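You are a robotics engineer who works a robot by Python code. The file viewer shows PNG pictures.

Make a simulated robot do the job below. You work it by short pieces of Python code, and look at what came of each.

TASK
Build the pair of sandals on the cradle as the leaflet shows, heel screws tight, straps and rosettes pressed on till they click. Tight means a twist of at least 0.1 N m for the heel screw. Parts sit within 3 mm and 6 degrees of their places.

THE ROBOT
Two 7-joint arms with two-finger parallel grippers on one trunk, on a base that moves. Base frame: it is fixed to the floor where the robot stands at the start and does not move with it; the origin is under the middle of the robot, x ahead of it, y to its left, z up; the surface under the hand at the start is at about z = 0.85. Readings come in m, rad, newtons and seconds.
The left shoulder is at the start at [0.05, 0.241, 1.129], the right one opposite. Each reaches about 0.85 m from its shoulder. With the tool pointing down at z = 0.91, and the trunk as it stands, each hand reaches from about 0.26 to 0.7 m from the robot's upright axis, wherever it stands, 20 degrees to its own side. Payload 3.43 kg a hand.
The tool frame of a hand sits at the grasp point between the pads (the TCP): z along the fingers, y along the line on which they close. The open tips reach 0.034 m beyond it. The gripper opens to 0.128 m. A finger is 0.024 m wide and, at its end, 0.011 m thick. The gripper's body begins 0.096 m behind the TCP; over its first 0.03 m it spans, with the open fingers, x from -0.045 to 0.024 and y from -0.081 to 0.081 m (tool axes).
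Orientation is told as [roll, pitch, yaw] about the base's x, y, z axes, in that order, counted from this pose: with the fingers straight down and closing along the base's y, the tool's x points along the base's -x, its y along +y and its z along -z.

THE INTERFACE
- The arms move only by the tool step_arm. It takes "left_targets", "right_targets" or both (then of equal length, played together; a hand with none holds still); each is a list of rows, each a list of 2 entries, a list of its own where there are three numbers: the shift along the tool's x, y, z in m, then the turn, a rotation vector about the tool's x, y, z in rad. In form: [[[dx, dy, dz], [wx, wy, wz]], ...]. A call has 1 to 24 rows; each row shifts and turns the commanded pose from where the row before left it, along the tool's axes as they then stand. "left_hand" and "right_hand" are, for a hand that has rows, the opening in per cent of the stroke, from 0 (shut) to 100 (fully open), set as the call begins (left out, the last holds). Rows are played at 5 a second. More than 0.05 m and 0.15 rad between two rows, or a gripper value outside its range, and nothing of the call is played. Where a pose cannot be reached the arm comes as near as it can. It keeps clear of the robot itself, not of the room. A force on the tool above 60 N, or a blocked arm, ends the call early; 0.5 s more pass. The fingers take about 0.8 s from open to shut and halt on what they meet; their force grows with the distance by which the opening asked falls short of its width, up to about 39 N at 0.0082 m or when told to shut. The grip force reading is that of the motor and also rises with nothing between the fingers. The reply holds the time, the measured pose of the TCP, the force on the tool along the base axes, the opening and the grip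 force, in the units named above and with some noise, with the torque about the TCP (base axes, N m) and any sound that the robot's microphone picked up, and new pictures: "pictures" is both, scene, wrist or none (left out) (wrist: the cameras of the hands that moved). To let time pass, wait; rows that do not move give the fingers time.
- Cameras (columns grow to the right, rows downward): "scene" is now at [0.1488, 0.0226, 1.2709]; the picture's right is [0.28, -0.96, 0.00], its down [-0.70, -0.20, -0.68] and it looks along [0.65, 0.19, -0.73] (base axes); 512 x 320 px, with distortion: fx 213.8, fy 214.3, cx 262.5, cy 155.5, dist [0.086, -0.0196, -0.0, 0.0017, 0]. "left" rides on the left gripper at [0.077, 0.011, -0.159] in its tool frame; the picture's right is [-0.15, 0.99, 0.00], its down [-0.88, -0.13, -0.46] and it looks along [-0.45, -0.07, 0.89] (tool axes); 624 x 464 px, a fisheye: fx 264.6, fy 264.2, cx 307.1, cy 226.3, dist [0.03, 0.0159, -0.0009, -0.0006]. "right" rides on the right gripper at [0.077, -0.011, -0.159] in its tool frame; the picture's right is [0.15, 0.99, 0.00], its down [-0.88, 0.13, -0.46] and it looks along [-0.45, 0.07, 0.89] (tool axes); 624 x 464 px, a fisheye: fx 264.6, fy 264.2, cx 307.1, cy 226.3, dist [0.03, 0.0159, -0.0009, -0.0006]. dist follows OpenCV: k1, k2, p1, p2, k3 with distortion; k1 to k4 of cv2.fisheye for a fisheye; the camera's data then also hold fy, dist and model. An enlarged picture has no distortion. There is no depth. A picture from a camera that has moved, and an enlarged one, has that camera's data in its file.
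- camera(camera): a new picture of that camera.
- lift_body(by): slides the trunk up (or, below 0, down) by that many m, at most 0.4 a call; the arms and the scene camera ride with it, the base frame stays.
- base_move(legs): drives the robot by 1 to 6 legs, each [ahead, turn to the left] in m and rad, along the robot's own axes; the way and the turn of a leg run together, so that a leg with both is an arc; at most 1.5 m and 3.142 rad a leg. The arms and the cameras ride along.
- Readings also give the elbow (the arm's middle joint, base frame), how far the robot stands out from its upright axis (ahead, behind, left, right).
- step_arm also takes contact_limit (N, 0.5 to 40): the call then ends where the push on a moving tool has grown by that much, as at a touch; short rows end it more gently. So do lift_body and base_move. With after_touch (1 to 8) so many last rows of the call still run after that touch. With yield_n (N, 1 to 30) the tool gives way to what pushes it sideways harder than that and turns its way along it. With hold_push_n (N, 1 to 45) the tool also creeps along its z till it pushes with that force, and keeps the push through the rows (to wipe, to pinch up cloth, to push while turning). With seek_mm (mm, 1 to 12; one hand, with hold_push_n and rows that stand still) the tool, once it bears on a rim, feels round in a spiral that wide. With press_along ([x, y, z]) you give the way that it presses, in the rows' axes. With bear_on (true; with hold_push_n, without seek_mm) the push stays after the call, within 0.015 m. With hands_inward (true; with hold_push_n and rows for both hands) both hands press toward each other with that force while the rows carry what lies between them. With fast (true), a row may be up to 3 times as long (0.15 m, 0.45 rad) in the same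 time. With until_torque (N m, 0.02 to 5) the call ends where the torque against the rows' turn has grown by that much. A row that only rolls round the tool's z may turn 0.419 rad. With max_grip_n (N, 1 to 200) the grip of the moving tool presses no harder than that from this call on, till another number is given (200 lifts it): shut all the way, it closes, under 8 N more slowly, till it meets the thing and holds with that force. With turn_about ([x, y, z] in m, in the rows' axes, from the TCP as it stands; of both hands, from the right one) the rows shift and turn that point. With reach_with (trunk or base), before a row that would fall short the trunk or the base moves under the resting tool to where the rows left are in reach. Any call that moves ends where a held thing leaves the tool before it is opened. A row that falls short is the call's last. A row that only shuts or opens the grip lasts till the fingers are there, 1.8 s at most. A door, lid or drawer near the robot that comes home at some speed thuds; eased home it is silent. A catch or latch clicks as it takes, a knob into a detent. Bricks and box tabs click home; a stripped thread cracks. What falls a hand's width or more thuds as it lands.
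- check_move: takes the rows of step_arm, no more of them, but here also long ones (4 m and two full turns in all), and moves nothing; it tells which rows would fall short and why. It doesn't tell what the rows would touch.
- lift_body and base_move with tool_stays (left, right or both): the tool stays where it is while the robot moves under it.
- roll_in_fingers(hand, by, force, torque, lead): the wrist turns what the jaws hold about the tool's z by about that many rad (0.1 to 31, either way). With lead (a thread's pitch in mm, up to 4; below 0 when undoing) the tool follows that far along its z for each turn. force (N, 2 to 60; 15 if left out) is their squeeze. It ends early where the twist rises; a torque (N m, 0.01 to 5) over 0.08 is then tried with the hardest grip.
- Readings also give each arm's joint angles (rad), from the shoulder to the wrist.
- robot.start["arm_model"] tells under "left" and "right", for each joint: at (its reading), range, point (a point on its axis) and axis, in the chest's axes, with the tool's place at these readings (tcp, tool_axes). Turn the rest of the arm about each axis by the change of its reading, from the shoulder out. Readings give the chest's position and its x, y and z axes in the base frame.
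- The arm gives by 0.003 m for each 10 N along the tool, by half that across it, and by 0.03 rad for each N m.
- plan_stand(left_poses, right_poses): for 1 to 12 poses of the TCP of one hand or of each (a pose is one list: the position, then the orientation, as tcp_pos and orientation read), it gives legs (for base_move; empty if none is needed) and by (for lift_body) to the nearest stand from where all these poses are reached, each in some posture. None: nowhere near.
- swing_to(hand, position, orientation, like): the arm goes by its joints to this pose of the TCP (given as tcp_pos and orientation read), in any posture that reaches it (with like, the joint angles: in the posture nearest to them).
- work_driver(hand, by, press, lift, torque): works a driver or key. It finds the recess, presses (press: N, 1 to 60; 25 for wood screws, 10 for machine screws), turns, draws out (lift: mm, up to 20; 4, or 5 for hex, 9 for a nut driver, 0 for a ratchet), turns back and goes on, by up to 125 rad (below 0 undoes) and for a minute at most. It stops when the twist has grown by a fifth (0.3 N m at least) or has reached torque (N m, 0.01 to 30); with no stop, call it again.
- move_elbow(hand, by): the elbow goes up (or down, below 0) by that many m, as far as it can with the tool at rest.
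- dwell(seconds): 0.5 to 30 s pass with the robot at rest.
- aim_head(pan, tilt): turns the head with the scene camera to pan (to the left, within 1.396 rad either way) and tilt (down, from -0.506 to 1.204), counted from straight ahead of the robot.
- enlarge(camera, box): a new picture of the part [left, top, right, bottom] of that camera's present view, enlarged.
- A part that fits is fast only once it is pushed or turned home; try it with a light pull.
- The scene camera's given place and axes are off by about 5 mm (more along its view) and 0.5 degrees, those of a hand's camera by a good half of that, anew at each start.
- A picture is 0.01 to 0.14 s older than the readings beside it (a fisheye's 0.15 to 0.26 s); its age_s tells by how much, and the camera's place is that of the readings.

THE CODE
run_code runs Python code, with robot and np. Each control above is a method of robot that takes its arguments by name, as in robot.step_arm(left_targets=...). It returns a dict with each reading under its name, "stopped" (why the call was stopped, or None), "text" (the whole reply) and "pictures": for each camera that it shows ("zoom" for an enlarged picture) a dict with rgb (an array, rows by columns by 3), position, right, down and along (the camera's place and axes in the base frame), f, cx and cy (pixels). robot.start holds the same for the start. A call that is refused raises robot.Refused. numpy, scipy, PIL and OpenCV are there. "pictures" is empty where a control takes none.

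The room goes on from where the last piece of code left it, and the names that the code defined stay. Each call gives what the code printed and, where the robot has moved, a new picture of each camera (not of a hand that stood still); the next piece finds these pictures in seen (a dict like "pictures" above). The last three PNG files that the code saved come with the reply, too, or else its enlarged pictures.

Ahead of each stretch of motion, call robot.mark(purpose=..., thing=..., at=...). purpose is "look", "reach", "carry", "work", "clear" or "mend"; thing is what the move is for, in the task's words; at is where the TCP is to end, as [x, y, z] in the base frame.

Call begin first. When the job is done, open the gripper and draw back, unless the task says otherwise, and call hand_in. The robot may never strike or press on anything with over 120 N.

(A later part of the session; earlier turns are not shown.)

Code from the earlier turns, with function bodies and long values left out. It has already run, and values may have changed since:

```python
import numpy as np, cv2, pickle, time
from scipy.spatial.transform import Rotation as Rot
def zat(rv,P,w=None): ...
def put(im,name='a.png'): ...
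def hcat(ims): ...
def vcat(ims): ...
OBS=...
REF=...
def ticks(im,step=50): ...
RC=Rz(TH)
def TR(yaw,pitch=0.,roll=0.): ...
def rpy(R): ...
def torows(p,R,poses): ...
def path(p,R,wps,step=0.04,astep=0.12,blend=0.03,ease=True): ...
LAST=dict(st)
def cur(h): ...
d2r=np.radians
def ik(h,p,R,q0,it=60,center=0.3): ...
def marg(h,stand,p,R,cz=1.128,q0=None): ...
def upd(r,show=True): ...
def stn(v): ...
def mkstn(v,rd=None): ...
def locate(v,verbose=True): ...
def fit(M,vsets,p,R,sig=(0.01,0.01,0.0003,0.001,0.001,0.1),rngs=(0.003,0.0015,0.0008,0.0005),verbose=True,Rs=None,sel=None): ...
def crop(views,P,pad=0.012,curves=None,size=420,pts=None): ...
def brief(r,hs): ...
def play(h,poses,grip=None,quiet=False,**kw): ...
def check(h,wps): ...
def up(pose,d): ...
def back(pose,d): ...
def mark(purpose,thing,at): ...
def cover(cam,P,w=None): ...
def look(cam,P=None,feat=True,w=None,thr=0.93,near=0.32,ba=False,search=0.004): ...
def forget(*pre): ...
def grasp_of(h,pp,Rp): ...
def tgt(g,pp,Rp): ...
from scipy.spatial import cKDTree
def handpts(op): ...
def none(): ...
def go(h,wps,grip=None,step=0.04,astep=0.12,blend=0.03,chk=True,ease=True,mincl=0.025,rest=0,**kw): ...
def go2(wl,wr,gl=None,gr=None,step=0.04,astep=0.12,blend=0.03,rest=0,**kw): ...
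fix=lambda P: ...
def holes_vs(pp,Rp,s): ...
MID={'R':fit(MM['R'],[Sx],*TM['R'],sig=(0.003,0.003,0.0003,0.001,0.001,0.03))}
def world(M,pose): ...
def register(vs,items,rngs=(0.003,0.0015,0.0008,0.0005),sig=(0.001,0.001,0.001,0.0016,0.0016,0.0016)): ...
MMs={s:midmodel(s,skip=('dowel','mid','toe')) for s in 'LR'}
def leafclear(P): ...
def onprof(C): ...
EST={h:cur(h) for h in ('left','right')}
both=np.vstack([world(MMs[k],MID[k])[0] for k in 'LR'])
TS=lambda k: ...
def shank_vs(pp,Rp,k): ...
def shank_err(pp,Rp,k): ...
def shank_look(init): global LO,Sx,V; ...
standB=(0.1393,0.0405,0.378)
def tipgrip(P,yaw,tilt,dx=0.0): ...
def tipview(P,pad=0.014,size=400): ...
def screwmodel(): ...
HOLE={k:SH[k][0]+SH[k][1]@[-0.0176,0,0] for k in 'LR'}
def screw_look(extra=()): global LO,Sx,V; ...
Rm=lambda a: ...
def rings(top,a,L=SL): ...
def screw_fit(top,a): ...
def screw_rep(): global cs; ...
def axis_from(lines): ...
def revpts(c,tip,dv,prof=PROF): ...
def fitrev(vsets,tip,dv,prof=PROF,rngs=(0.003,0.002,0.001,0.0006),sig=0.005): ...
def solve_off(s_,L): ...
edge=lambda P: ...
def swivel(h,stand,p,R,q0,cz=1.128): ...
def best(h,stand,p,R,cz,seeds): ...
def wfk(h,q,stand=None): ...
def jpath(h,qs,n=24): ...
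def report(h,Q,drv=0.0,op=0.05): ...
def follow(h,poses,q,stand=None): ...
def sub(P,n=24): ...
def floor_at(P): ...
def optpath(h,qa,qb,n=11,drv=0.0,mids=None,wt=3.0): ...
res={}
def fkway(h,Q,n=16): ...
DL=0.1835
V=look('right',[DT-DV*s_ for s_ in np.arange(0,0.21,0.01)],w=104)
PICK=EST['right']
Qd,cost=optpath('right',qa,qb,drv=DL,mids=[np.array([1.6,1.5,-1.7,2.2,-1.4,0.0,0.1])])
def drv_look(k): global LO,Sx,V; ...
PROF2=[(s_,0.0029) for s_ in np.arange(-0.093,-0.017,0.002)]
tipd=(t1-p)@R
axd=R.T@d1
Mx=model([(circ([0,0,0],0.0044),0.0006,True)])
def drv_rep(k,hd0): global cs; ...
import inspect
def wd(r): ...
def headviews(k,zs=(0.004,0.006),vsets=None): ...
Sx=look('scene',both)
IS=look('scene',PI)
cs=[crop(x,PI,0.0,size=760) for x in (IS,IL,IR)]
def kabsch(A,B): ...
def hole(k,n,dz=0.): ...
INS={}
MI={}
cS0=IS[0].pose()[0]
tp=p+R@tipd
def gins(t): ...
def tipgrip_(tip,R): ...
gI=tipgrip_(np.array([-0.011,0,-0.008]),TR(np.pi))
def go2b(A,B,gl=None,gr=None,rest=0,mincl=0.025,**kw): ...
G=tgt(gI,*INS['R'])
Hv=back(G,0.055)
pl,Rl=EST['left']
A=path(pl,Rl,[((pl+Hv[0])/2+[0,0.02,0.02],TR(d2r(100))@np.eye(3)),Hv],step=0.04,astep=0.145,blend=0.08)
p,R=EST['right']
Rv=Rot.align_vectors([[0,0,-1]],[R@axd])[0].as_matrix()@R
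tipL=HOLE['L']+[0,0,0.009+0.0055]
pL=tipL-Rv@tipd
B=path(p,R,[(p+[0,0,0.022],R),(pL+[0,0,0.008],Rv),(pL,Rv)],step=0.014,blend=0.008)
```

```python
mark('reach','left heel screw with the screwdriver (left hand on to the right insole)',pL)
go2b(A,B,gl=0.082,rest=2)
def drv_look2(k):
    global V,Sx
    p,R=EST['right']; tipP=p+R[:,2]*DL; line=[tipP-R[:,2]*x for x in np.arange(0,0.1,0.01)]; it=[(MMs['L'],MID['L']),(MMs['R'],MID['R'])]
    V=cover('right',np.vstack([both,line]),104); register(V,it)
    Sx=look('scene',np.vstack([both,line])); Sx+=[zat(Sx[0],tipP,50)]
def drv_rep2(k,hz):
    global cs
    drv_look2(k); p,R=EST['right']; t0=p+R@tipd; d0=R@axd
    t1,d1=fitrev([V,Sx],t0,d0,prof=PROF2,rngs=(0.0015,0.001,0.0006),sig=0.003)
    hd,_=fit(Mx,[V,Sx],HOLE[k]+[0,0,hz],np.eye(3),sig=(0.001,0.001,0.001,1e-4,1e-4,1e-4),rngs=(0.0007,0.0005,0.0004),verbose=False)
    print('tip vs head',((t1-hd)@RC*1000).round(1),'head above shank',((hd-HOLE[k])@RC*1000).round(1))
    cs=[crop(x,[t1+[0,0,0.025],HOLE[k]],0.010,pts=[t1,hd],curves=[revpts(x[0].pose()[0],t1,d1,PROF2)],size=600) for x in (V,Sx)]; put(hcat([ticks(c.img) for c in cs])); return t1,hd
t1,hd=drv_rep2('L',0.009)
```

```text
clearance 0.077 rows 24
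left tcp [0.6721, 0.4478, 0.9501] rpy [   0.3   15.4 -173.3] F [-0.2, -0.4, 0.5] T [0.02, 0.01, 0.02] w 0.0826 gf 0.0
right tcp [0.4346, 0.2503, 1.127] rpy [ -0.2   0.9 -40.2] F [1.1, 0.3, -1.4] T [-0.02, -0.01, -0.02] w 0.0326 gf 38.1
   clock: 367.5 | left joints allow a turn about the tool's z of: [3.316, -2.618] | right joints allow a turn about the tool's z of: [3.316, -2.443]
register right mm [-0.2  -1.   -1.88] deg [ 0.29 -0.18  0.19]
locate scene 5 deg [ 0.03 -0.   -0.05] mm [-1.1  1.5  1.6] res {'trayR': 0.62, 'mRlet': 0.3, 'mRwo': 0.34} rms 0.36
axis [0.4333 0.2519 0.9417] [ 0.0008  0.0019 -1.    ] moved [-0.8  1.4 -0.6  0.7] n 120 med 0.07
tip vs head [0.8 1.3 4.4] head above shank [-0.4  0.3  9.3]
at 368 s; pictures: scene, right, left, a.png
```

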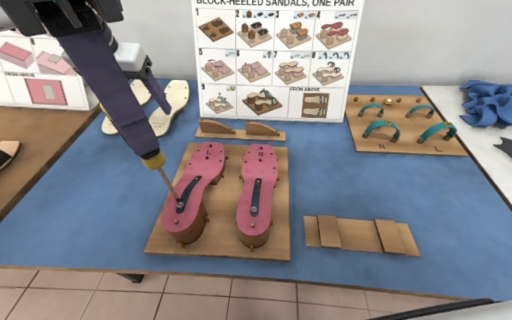

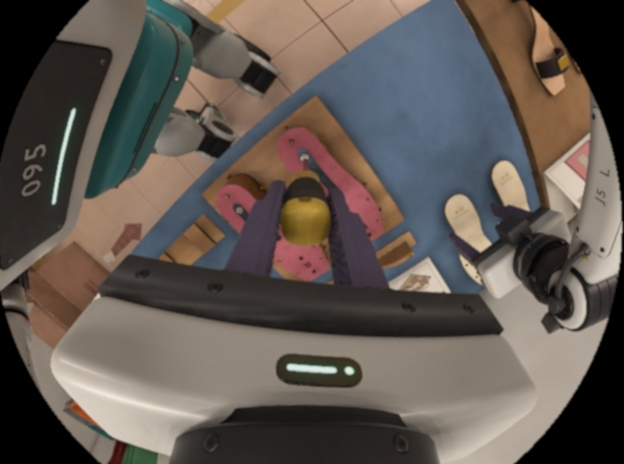

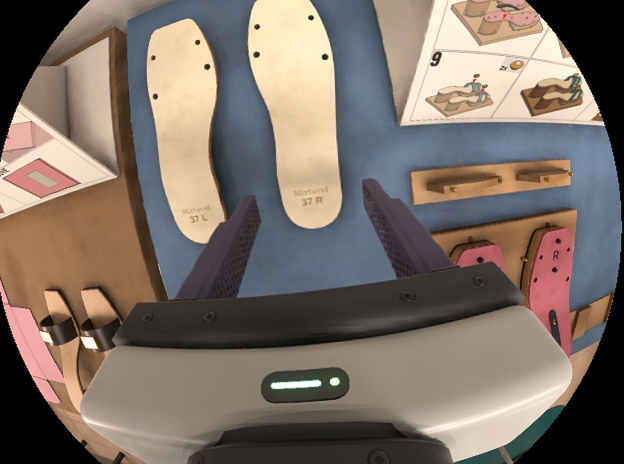

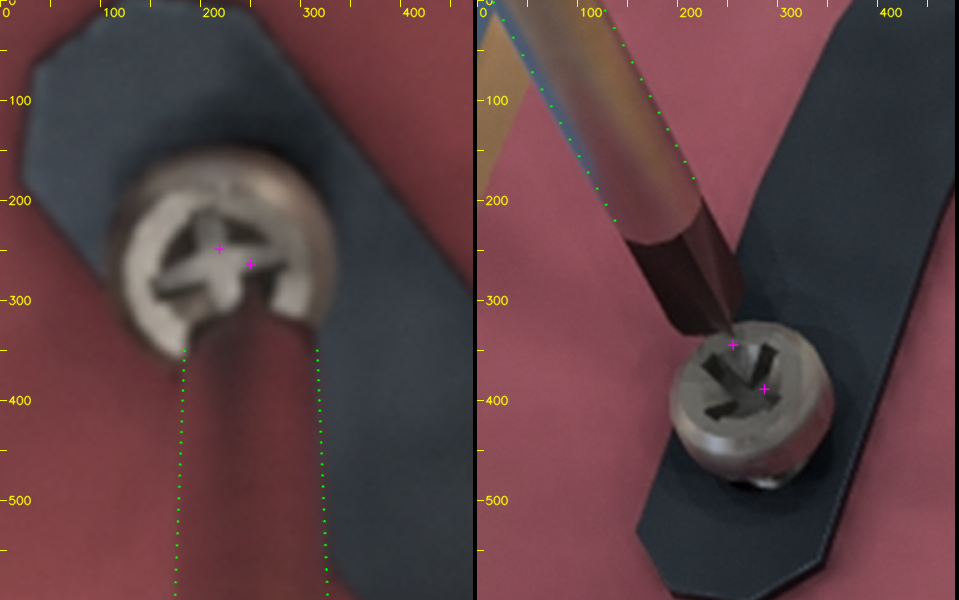

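```python
print(list(REF))
forget('mR')
OBS[:]=[o for o in OBS if not (o[0].startswith('mR') and o[1]=='scene' and o[6]==stn(Sx[0]))]
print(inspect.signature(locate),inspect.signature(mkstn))
t1,hd=drv_rep2('L',0.0095)
for k in 'LR':
    p_,R_=fit(MMs[k],[Sx],*MID[k],sig=(0.003,0.003,0.0003,0.002,0.002,0.02))
```

```text
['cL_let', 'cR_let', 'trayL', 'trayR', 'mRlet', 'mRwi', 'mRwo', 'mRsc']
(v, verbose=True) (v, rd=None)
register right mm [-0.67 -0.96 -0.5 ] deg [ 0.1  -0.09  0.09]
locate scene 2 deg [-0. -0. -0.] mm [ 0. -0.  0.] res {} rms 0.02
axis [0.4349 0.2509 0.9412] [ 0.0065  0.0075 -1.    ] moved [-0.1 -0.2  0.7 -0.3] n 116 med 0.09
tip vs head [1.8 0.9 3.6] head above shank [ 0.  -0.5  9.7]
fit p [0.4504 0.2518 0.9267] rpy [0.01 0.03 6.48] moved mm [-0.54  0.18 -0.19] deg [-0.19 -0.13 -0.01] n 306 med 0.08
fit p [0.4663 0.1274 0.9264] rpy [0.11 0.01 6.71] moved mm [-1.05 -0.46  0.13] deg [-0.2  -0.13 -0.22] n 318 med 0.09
at 368 s; pictures: a.png
```

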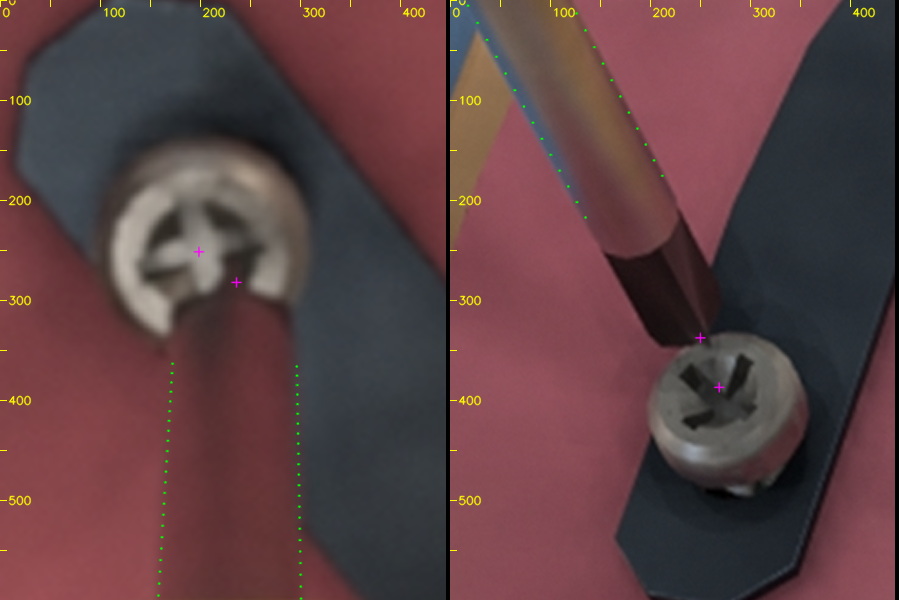

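```python
p,R=EST['right']
q=p+RC@np.array([-0.0014,-0.0008,0.0015])
mark('work','left heel screw',q+[0,0,-0.012])
play('right',[(q,R)],quiet=True)
r=upd(robot.work_driver(hand='right',by=70,press=10,lift=4,torque=0.2))
wd(r); EST['right']=cur('right')
t1,hd=drv_rep2('L',0.0095-r['turned']/2/np.pi*0.0015)
```

```text
{'stopped': None, 'clock': 429.0, 'right_tcp_pos': [0.4349, 0.2477, 1.1213], 'right_orientation': [-0.001, -0.011, 2.743], 'right_wrist_force': [0.4, -1.0, -1.3], 'right_ft_torque': [0.02, 0.04, 0.04], 'right_grip_width': 0.0326, 'right_grip_force': 37.5, 'right_joint angles': [2.574, -0.113, -2.019, 1.379, -0.454, 1.414, 1.922], 'right_elbow': [0.4149, -0.0505, 1.3827], 'robot x, y, heading': [0.1379, 0.0426, 0.376], 'turned': 15.499}
['chest position: [0.1406, 0.0404, 1.1325]', 'chest axes: [[0.9287, 0.3709, 0.0], [-0.3709, 0.9287, -0.0001], [0.0, 0.0001, 1.0]]', 'head pan, tilt: [-0.201, 0.85]', 'turned: 15.499']
register right mm [ 2.64 -0.4  -4.63] deg [ 0.03 -0.02  0.28]
locate scene 2 deg [-0. -0. -0.] mm [ 0. -0.  0.] res {} rms 0.02
axis [0.4343 0.2486 0.9338] [-0.0275  0.004  -0.9996] moved [ 0.1  0.3 -1.1  0.5] n 63 med 0.14
tip vs head [ 1.4 -1.3 -1.5] head above shank [-0.4 -0.5  7.3]
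at 429 s; pictures: scene, right, a.png
```

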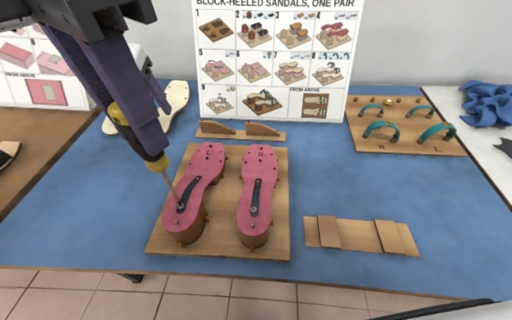

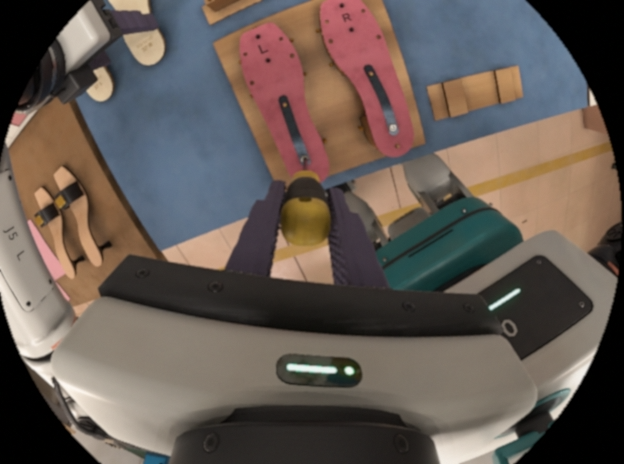

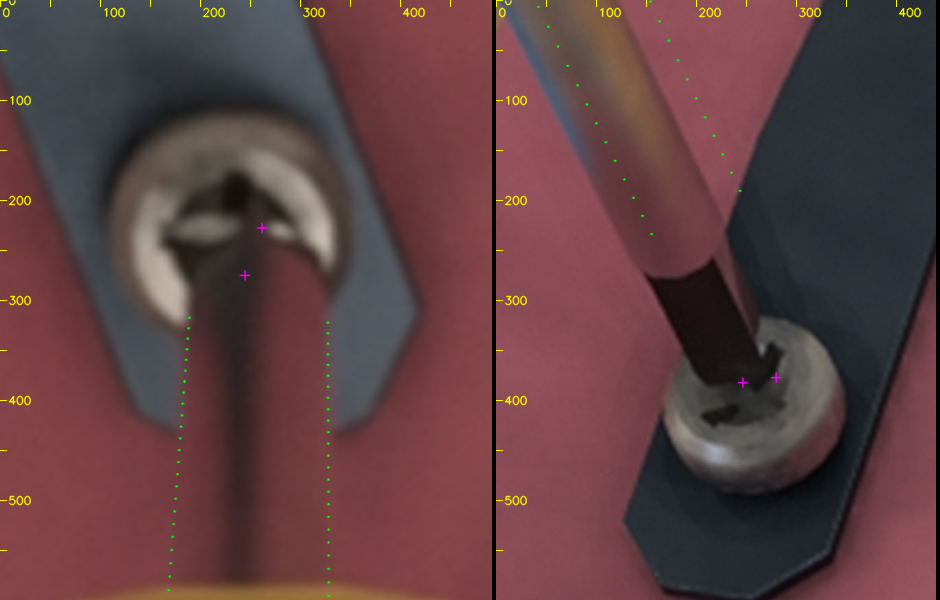

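```python
p,R=cur('right'); EST['right']=(p,R)
play('right',[(p+np.array([0.0003,0.001,0.004]),R)],quiet=True)
r=upd(robot.work_driver(hand='right',by=70,press=10,lift=4,torque=0.2))
wd(r); EST['right']=cur('right')
def drv_pic(k):
    drv_look2(k); cs=[crop(x,[HOLE[k]+[0,0,0.025],HOLE[k]],0.010,size=600) for x in (V,Sx)]; put(hcat([ticks(c.img) for c in cs])); return cs
cs=drv_pic('L')
```

```text
{'stopped': None, 'clock': 478.3, 'right_tcp_pos': [0.435, 0.248, 1.1197], 'right_orientation': [0.008, -0.007, 2.327], 'right_wrist_force': [0.2, -0.3, -1.2], 'right_ft_torque': [-0.02, 0.01, -0.02], 'right_grip_width': 0.0319, 'right_grip_force': 38.2, 'right_joint angles': [2.63, -0.148, -2.091, 1.374, -0.367, 1.393, 2.279], 'right_elbow': [0.3983, -0.0503, 1.3916], 'robot x, y, heading': [0.1379, 0.0426, 0.376], 'turned': 11.1}
['chest position: [0.1395, 0.0402, 1.1296]', 'chest axes: [[0.9287, 0.3709, 0.0], [-0.3709, 0.9287, 0.0], [0.0, 0.0, 1.0]]', 'head pan, tilt: [-0.201, 0.85]', 'turned: 11.1']
register right mm [ 1.66 -0.1  -4.38] deg [-0.04 -0.04  0.23]
locate scene 2 deg [-0. -0. -0.] mm [ 0. -0.  0.] res {} rms 0.01
at 478 s; pictures: scene, right, a.png
```

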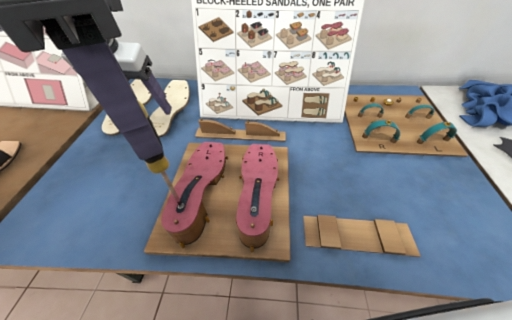

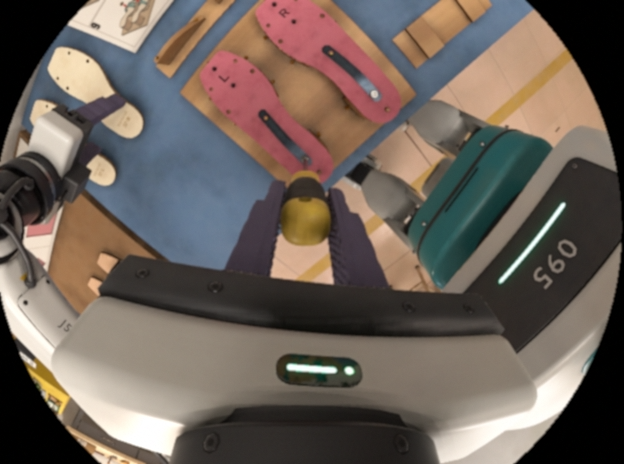

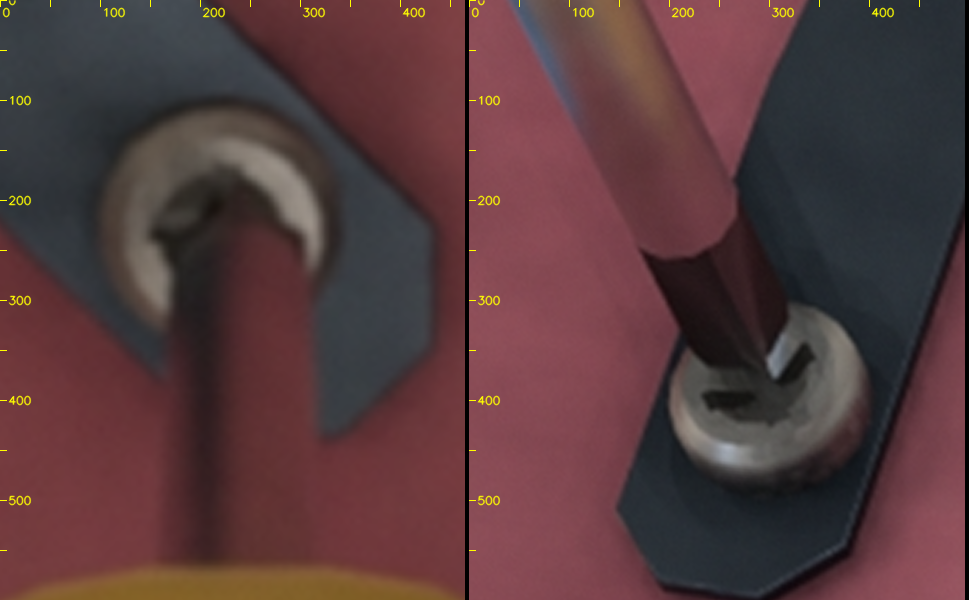

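```python
p,R=cur('right'); EST['right']=(p,R)
play('right',[(p+np.array([0.0003,0.0005,0.004]),R)],quiet=True)
r=upd(robot.work_driver(hand='right',by=70,press=10,lift=4,torque=0.2))
wd(r); EST['right']=cur('right')
cs=drv_pic('L')
```

```text
{'stopped': 'the twist has grown', 'clock': 505.7, 'right_tcp_pos': [0.4348, 0.2499, 1.1142], 'right_orientation': [-0.014, 0.0, -2.649], 'right_wrist_force': [0.2, 0.8, 0.6], 'right_ft_torque': [0.03, -0.04, -0.01], 'right_grip_width': 0.0319, 'right_grip_force': 38.0, 'right_joint angles': [2.45, -0.063, -1.873, 1.398, -0.634, 1.457, 1.152], 'right_elbow': [0.4494, -0.0564, 1.3641], 'robot x, y, heading': [0.1379, 0.0426, 0.376], 'turned': 0.332}
['chest axes: [[0.9287, 0.3709, 0.0001], [-0.3709, 0.9287, -0.0001], [-0.0001, 0.0, 1.0]]', 'head pan, tilt: [-0.201, 0.85]', 'turned: 0.332', 'stopped: the twist has grown']
register right mm [ 1.79 -1.55 -1.55] deg [ 0.29 -0.12  0.21]
locate scene 2 deg [ 0. -0.  0.] mm [0. 0. 0.] res {} rms 0.02
at 506 s; pictures: scene, right, a.png
```

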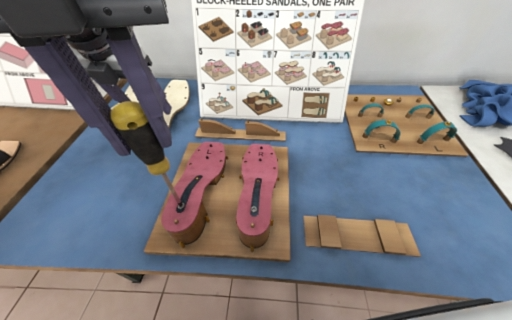

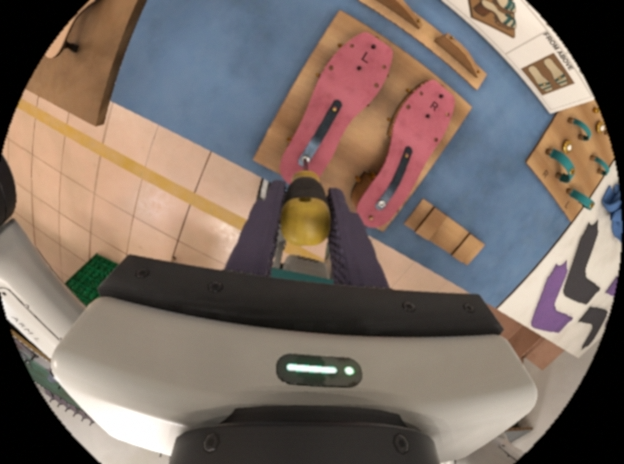

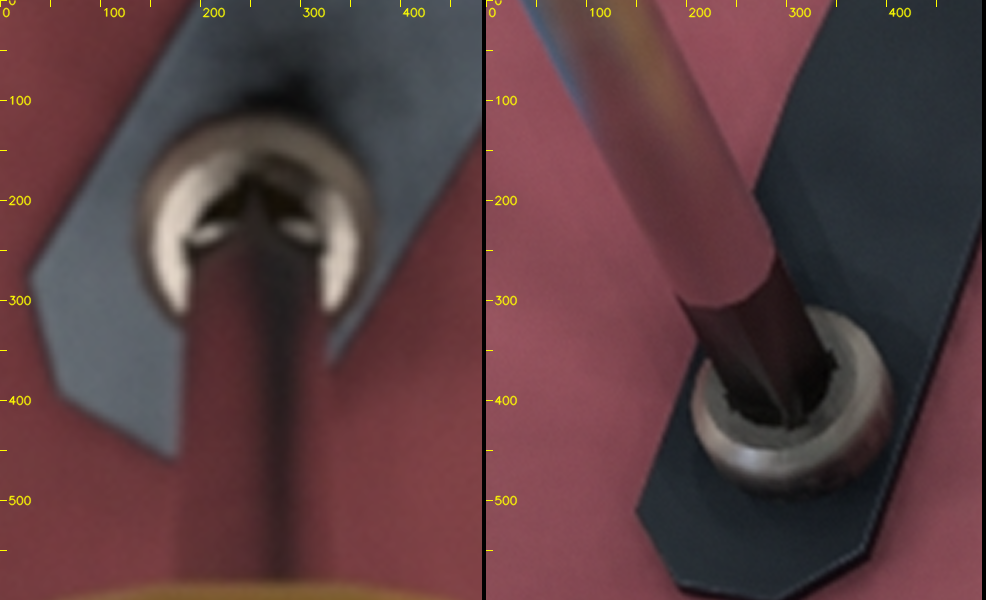

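```python
r=upd(robot.step_arm(right_targets=[[[0,0,0],[0,0,0]]]*3+[[[0,0,0],[0,0,0.012]]]*21,hold_push_n=10,until_torque=0.16,turn_about=[float(x) for x in tipd]))
brief(r,['right']); EST['right']=cur('right')
print(np.round(Qd,2)); print(PICK); print(np.round(res['flip'][0] if isinstance(res['flip'],tuple) else res['flip'],2)); print(LAST['right_joint angles'])
```

```text
right tcp [0.4347, 0.2495, 1.1142] rpy [  -0.9    0.1 -153.3] F [-0.6, -0.3, 0.3] T [0.03, -0.01, 0.02] w 0.0319 gf 37.9
   clock: 507.6 | right joints allow a turn about the tool's z of: [1.571, -4.538] | stopped in row 7 (right hand): the torque grew by the amount asked; the commanded pose is now the measured one
[[ 0.49  1.95 -2.24  2.29 -1.59 -1.67 -0.39]
 [ 0.76  2.03 -2.04  2.31 -1.71 -1.35 -0.39]
 [ 1.02  2.   -1.9   2.29 -1.78 -1.   -0.38]
 [ 1.25  1.9  -1.8   2.28 -1.81 -0.64 -0.36]
 [ 1.47  1.75 -1.74  2.28 -1.79 -0.26 -0.32]
 [ 1.68  1.58 -1.7   2.28 -1.71  0.11 -0.25]
 [ 1.87  1.38 -1.67  2.26 -1.58  0.47 -0.14]
 [ 2.05  1.14 -1.65  2.19 -1.41  0.79 -0.01]
 [ 2.2   0.89 -1.64  2.08 -1.2   1.09  0.15]
 [ 2.34  0.62 -1.64  1.91 -0.97  1.36  0.33]
 [ 2.44  0.33 -1.68  1.7  -0.73  1.66  0.52]]
(array([ 0.4995, -0.3426,  0.8664]), array([[ 0.0485,  0.1243,  0.9911],
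       [ 0.0067, -0.9922,  0.1241],
       [ 0.9988,  0.0007, -0.049 ]]))
[[ 2.22  0.23 -2.03  1.59 -0.49  1.55  1.06]
 [ 2.14  0.56 -1.92  1.81 -0.68  1.24  0.91]
 [ 2.02  0.86 -1.84  1.99 -0.87  0.95  0.73]
 [ 1.87  1.11 -1.78  2.13 -1.07  0.68  0.53]
 [ 1.69  1.33 -1.74  2.22 -1.27  0.4   0.34]
 [ 1.5   1.52 -1.72  2.27 -1.45  0.1   0.15]
 [ 1.3   1.69 -1.72  2.28 -1.58 -0.22 -0.01]
 [ 1.09  1.84 -1.74  2.28 -1.66 -0.56 -0.14]
 [ 0.87  1.97 -1.79  2.28 -1.68 -0.91 -0.24]
 [ 0.63  2.05 -1.89  2.31 -1.64 -1.26 -0.31]
 [ 0.37  2.02 -2.06  2.33 -1.54 -1.61 -0.34]]
[2.456, -0.061, -1.876, 1.401, -0.63, 1.452, 1.18]
at 508 s; pictures: scene
```

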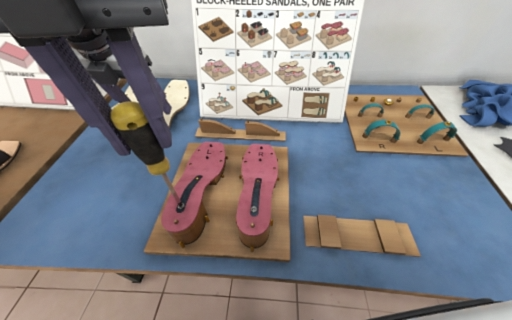

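```python
WI=np.vstack([world(MI[k],INS[k])[0] for k in 'LR'])
EST['left']=cur('left')
L6=cover('left',WI,130)
for k in 'LR':
    p_,R_=fit(MI[k],[L6],*INS[k],sig=(0.004,0.004,0.004,0.01,0.01,0.02),rngs=(0.003,0.0015,0.0008,0.0005))
register(L6,[(MI[k],INS[k]) for k in 'LR'])
put(crop(L6,WI,0.01,curves=[WI],size=900).img)
p,R=EST['right']; qn=np.array(LAST['right_joint angles'])
q1=ik('right',*[x for x in (p,R)],qn) if False else None
m=marg('right',standB,p+[0,0,0.025],R,q0=qn); qa=m[0]; print(qa.round(2),m[1:4])
print(wfk('right',Qd[0])[0],wfk('right',qn)[0],p)
Qb,c=optpath('right',qa,Qd[0],drv=DL,mids=[Qd[8],Qd[5],Qd[2]]); print(c); print(Qb.round(2)); report('right',Qb,drv=DL,op=0.033)
```

```text
fit p [0.689  0.5703 0.8738] rpy [ -0.03 -15.18   6.72] moved mm [-2.08  0.44  0.24] deg [-0.14  0.05  0.05] n 271 med 0.08
fit p [0.7032 0.4508 0.8736] rpy [ -0.12 -15.19   6.76] moved mm [-2.21  0.03  0.28] deg [-0.19  0.08  0.11] n 278 med 0.06
register left mm [1.91 0.66 0.15] deg [-0.1  -0.07 -0.05]
[ 2.36 -0.05 -1.7   1.32 -0.76  1.61  1.25] (np.float64(4.416319420342165e-07), np.float64(0.3525457182707928), np.float64(0.044553890725933396))
[ 0.5095 -0.3426  0.9164] [0.4354 0.248  1.1124] [0.4347 0.2495 1.1142]
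2.2684633357188178
[[ 2.36 -0.05 -1.7   1.32 -0.76  1.61  1.25]
 [ 2.27  0.31 -1.63  1.65 -0.95  1.33  1.02]
 [ 2.16  0.64 -1.6   1.91 -1.15  1.09  0.78]
 [ 2.02  0.94 -1.61  2.1  -1.35  0.83  0.53]
 [ 1.85  1.21 -1.63  2.21 -1.53  0.53  0.3 ]
 [ 1.66  1.45 -1.65  2.27 -1.68  0.2   0.09]
 [ 1.46  1.66 -1.69  2.28 -1.79 -0.17 -0.08]
 [ 1.25  1.84 -1.75  2.28 -1.83 -0.56 -0.21]
 [ 1.01  1.97 -1.86  2.29 -1.81 -0.94 -0.31]
 [ 0.76  2.03 -2.02  2.31 -1.73 -1.31 -0.36]
 [ 0.49  1.95 -2.24  2.29 -1.59 -1.67 -0.39]]
[0.43 0.25 1.14] z [-0.01  0.01 -1.  ] low 1.1 tip [0.43 0.25 0.96] elbow [ 0.47 -0.05  1.35] wrist [0.44 0.25 1.38] body 0.04 leaf 0.33
[0.48 0.23 1.14] z [-0.    0.34 -0.94] low 1.1 tip [0.48 0.29 0.97] elbow [ 0.52 -0.15  1.32] wrist [0.48 0.15 1.37] body 0.1 leaf 0.29
[0.53 0.19 1.13] z [ 0.05  0.59 -0.81] low 1.09 tip [0.54 0.3  0.98] elbow [ 0.54 -0.24  1.27] wrist [0.52 0.05 1.32] body 0.15 leaf 0.24
[0.58 0.16 1.12] z [ 0.13  0.77 -0.62] low 1.08 tip [0.61 0.3  1.  ] elbow [ 0.53 -0.32  1.21] wrist [ 0.55 -0.02  1.26] body 0.18 leaf 0.2
[0.63 0.11 1.1 ] z [ 0.25  0.88 -0.41] low 1.07 tip [0.67 0.28 1.03] elbow [ 0.49 -0.38  1.16] wrist [ 0.57 -0.09  1.2 ] body 0.2 leaf 0.16
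[0.66 0.06 1.08] z [ 0.39  0.9  -0.2 ] low 1.06 tip [0.73 0.22 1.05] elbow [ 0.44 -0.43  1.13] wrist [ 0.57 -0.16  1.13] body 0.21 leaf 0.12
[ 0.68 -0.02  1.07] z [ 0.52  0.85 -0.01] low 1.01 tip [0.77 0.14 1.06] elbow [ 0.38 -0.46  1.13] wrist [ 0.55 -0.22  1.07] body 0.21 leaf 0.11
[ 0.67 -0.1   1.04] z [0.64 0.75 0.13] low 0.96 tip [0.79 0.04 1.07] elbow [ 0.33 -0.47  1.14] wrist [ 0.52 -0.28  1.02] body 0.21 leaf 0.1
[ 0.64 -0.18  1.02] z [0.77 0.61 0.19] low 0.91 tip [ 0.78 -0.07  1.05] elbow [ 0.3  -0.47  1.18] wrist [ 0.46 -0.32  0.97] body 0.2 leaf 0.11
[ 0.59 -0.26  0.98] z [0.91 0.4  0.15] low 0.9 tip [ 0.76 -0.19  1.  ] elbow [ 0.3  -0.46  1.21] wrist [ 0.38 -0.35  0.94] body 0.2 leaf 0.17
[ 0.51 -0.34  0.92] z [ 0.99  0.12 -0.05] low 0.88 tip [ 0.69 -0.32  0.91] elbow [ 0.33 -0.46  1.21] wrist [ 0.28 -0.37  0.93] body 0.2 leaf 0.28
at 508 s; pictures: a.png
```

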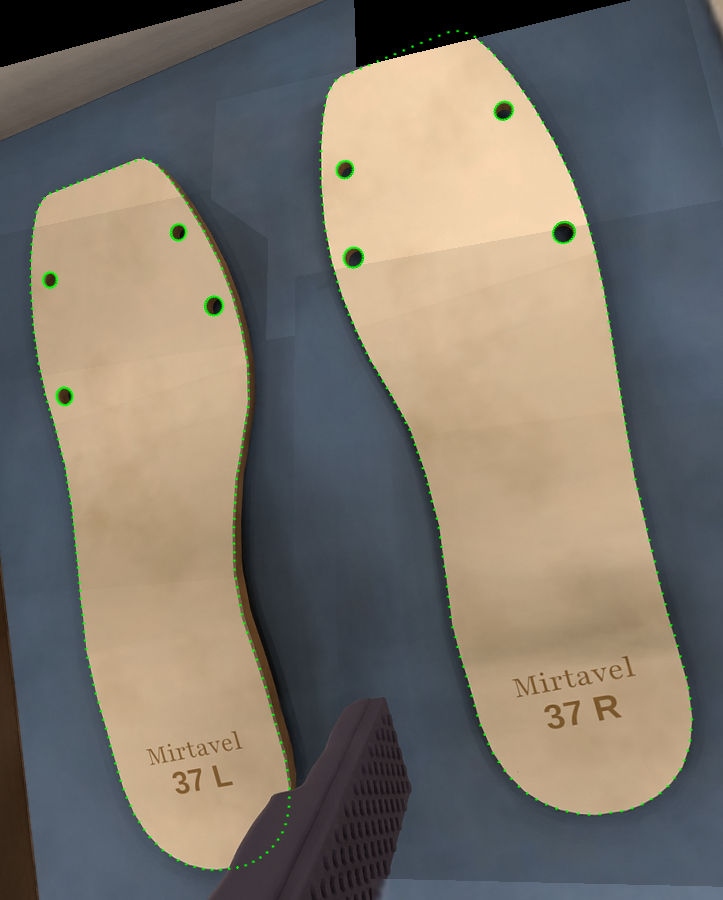

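```python
p,R=EST['right']
wps=[(p+[0,0,0.025],R)]+fkway('right',Qb,16)[1:]
B=path(p,R,wps,step=0.04,astep=0.13,blend=0.02)
G=tgt(gI,*INS['R'])
A=path(*EST['left'],[G],step=0.012); A=[EST['left']]*(len(B)-len(A))+A
print(len(B),B[0][0]-p,B[1][0]-p,B[2][0]-p)
go2b(A,B,dry=True)
mark('carry','screwdriver back to its place (left hand down to the right insole)',B[-1][0])
go2b(A,B,rest=2)
print(LAST['right_joint angles'])
```

```text
27 [ 0.0024 -0.001   0.0223] [ 0.0174 -0.0071  0.0277] [ 0.0326 -0.0142  0.0293]
clearance 0.099 rows 27
clearance 0.099 rows 29
left tcp [0.6852, 0.4497, 0.8959] rpy [  -0.2   15.3 -173.6] F [0.6, 0.9, 0.0] T [0.0, -0.03, 0.03] w 0.0826 gf 0.0
right tcp [0.5099, -0.3444, 0.915] rpy [   2.5   87.3 -170.7] F [-0.1, -0.7, -0.7] T [0.0, 0.06, -0.02] w 0.0319 gf 38.2
   clock: 514.1 | left joints allow a turn about the tool's z of: [3.316, -2.618] | right joints allow a turn about the tool's z of: [3.316, -2.793]
[1.105, 2.295, -2.553, 2.283, -1.798, -1.203, -0.332]
at 514 s; pictures: scene, right, left
```

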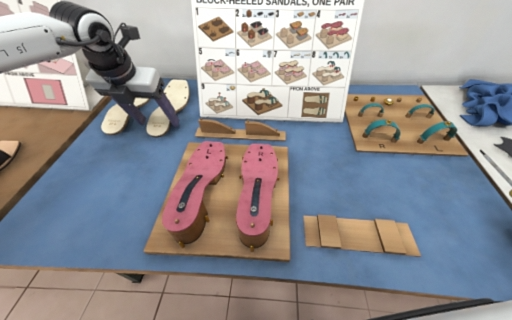

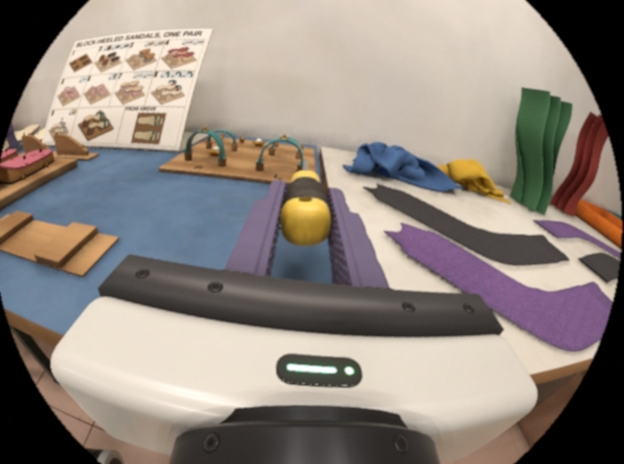

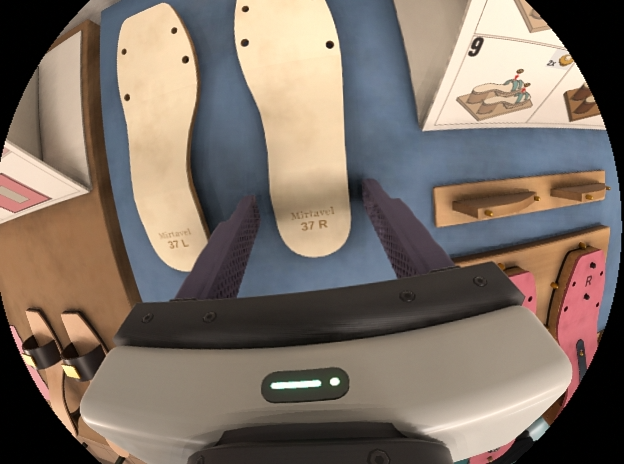

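```python
L7=cover('left',WI,130); register(L7,[(MI[k],INS[k]) for k in 'LR'])
g=grasp_of('left',*INS['R']); print('tip in insole frame',((g[0]+g[1][:,2]*0.034)*1000).round(1),np.degrees(rpy(g[1])).round(1))
print(LAST['right_elbow']); 
EST['right']=cur('right')
mark('carry','screwdriver',PICK[0])
go('right',[up(PICK,0.008)],step=0.02)
go('right',[up(PICK,-0.003)],step=0.003,contact_limit=3,ease=False)
none()
```

```text
register left mm [1.92 0.26 0.78] deg [-0.02 -0.16 -0.01]
tip in insole frame [-11.1   0.6  -7.6] [ -0.1   0.2 179.8]
[0.1922, -0.456, 1.2045]
right tcp [0.4991, -0.342, 0.8745] rpy [   2.4   87.  -170.3] F [0.0, -0.2, -1.1] T [0.01, 0.06, -0.07] w 0.0319 gf 38.1
   clock: 515.4 | right joints allow a turn about the tool's z of: [3.316, -2.443]
right tcp [0.4986, -0.342, 0.8671] rpy [   2.5   87.7 -170.2] F [0.4, 0.3, 2.4] T [-0.02, 0.01, 0.0] w 0.0319 gf 37.8
   clock: 517.0 | right joints allow a turn about the tool's z of: [3.316, -2.443] | stopped in row 4 (right hand): the force on the tool changed by as much as was asked; the commanded pose now lies on the row's line, as far along as the tool got
at 517 s; pictures: scene, right, a.png
```

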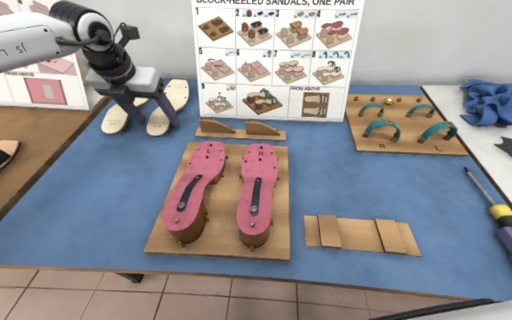

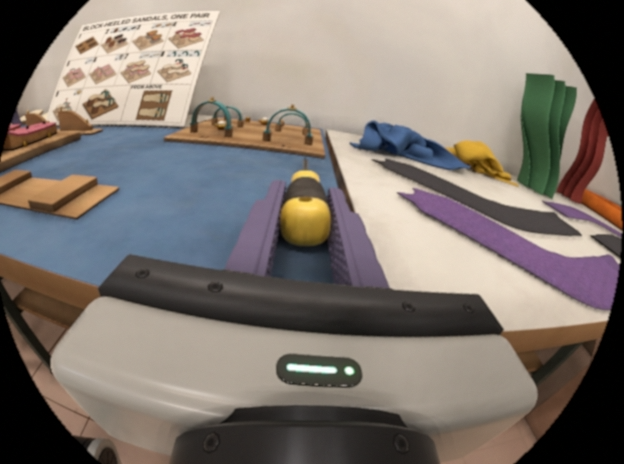

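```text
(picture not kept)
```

```python
mark('reach','right insole (right hand lets the screwdriver go)',EST['left'][0])
r=upd(robot.step_arm(left_targets=[[[0,0,0],[0,0,0]]],right_targets=[[[0,0,0],[0,0,0]]],left_hand=0,right_hand=0.056/0.128*100)); brief(r,['left','right'])
L8=cover('left',WI,130); register(L8,[(MI['L'],INS['L'])],sig=(0.0004,)*3+(0.0006,)*3)
pI,RI=fit(MI['R'],[L8],*INS['R'],sig=(0.003,0.003,0.003,0.02,0.02,0.02))
g=grasp_of('left',pI,RI); print('tip in insole frame',((g[0]+g[1][:,2]*0.034)*1000).round(1),np.degrees(rpy(g[1])).round(1))
none()
```

```text
left tcp [0.6848, 0.4499, 0.8958] rpy [  -0.2   15.3 -173.6] F [0.3, -0.7, 0.4] T [0.01, 0.0, 0.0] w 0.0575 gf 26.6
right tcp [0.4986, -0.3419, 0.8674] rpy [   2.6   87.1 -170.1] F [0.4, 0.3, -0.1] T [-0.01, 0.02, 0.02] w 0.0562 gf 0.0
   clock: 518.3 | left joints allow a turn about the tool's z of: [3.316, -2.618] | right joints allow a turn about the tool's z of: [3.316, -2.443]
register left mm [ 1.99 -0.78  0.84] deg [ 0.06 -0.13  0.03]
fit p [0.7055 0.4511 0.8746] rpy [  0.06 -14.87   6.4 ] moved mm [0.35 0.13 0.65] deg [-0.12  0.39 -0.24] n 236 med 0.06
tip in insole frame [-11.9  -0.   -8.2] [  -0.3    0.6 -180. ]
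at 518 s; pictures: scene, right, left, a.png
```

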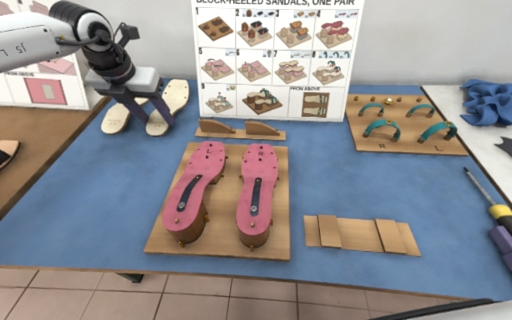

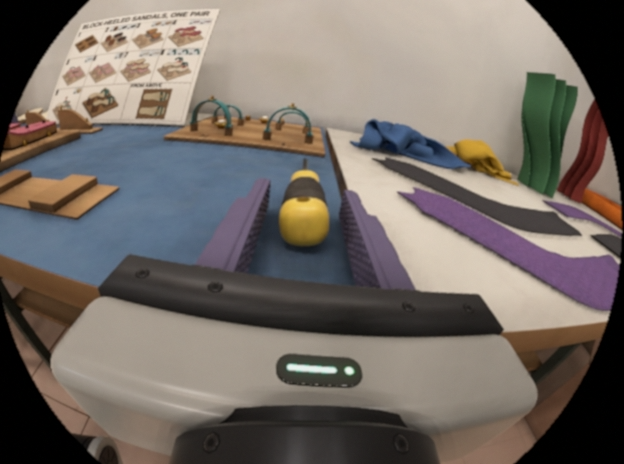

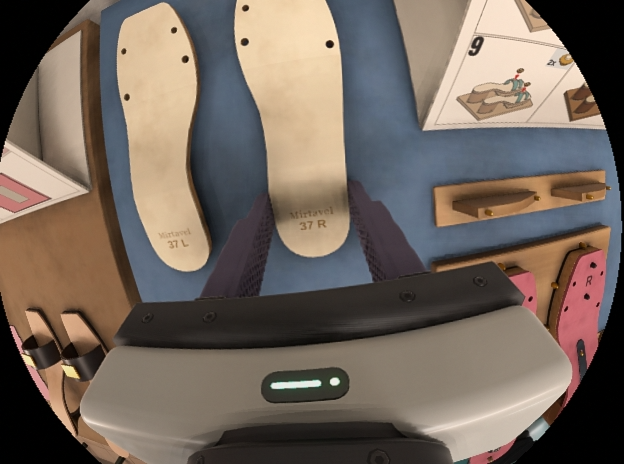

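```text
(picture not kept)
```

```python
PT=np.array([[x,y,z] for x in (0.73,0.79,0.85,0.93) for y in (-0.10,-0.15,-0.2,-0.25,-0.32) for z in (0.858,0.92)])
EST['right']=cur('right')
R13=cover('right',PT,70)
S4=look('scene',PT,w=70)
put(crop(R13,PT,0.0,size=1500).img,'a.png'); put(crop(S4,PT,0.0,size=1400).img,'b.png')
```

```text
locate scene 2 deg [-0. -0. -0.] mm [-0.  0.  0.] res {} rms 0.04
at 518 s; pictures: a.png, b.png
```

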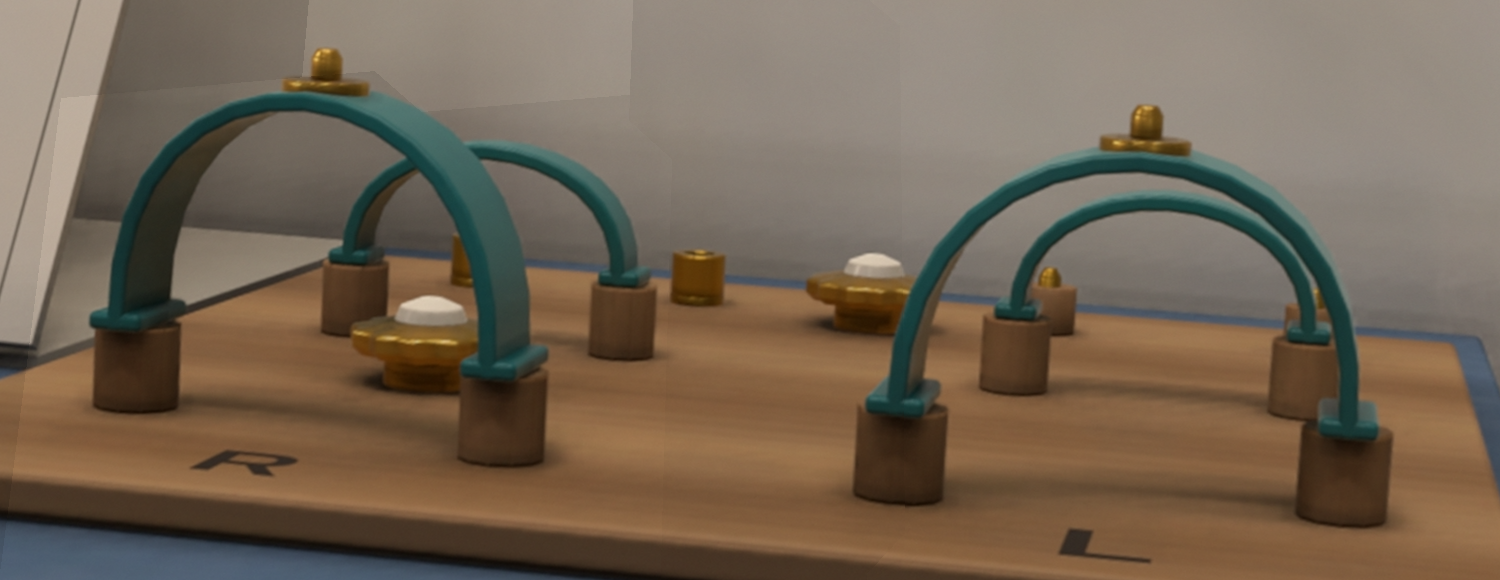

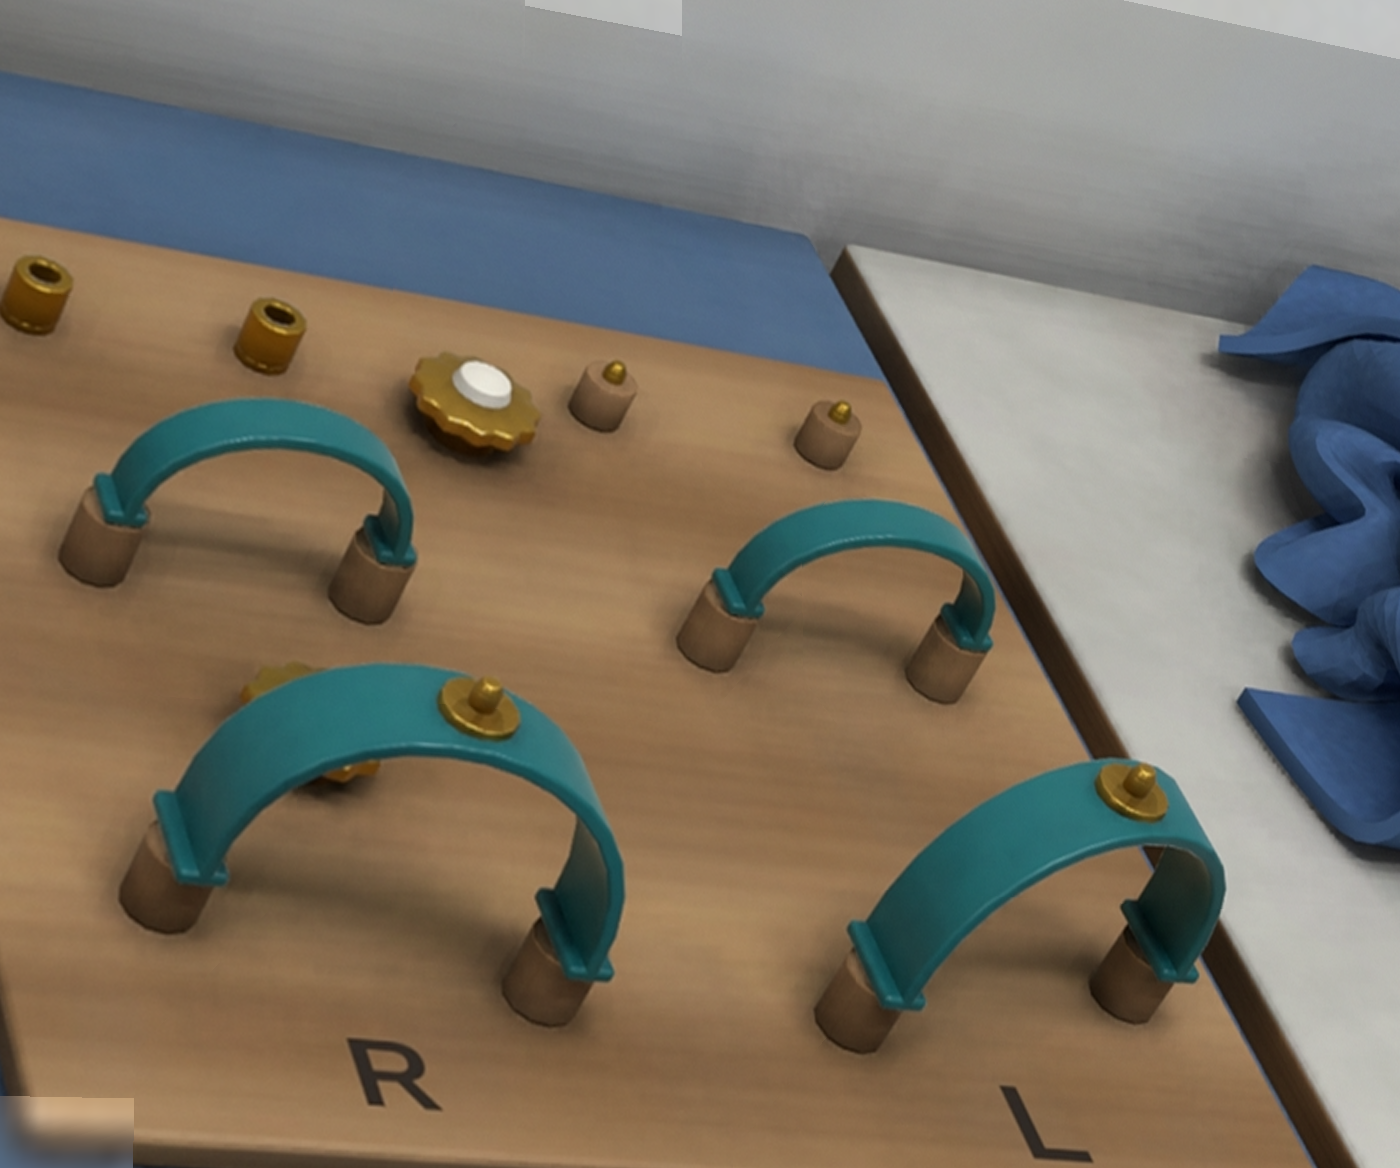

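```python
cA=crop(R13,PT,0.0,size=1500); cB=crop(S4,PT,0.0,size=1400)
ims=[]
for n in ('R3','R8','R9','R11','R12','S3','S0'):
    vs=globals()[n]; vs=vs if isinstance(vs,list) else [vs]
    print(n,len(vs),vs[0].pose()[0])
    ims.append(crop(vs,PT,0.0,size=500).img)
put(vcat([hcat(ims[:4]),hcat(ims[4:])]))
```

```text
R3 24 [ 0.6583 -0.0345  1.1264]
R8 7 [ 0.6019 -0.0299  1.1528]
R9 4 [ 0.6669 -0.0026  1.1519]
R11 16 [ 0.775  -0.1923  1.0515]
R12 13 [ 0.7616 -0.1711  1.0256]
S3 9 [0.2833 0.0798 1.2702]
S0 24 [0.1482 0.0218 1.2709]
at 518 s; pictures: none, as the robot has not moved
```

```python
put(vcat([hcat(ims[:3]),hcat(ims[3:6])]),'b.png')
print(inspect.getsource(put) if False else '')
```

```text
at 518 s; pictures: b.png
```

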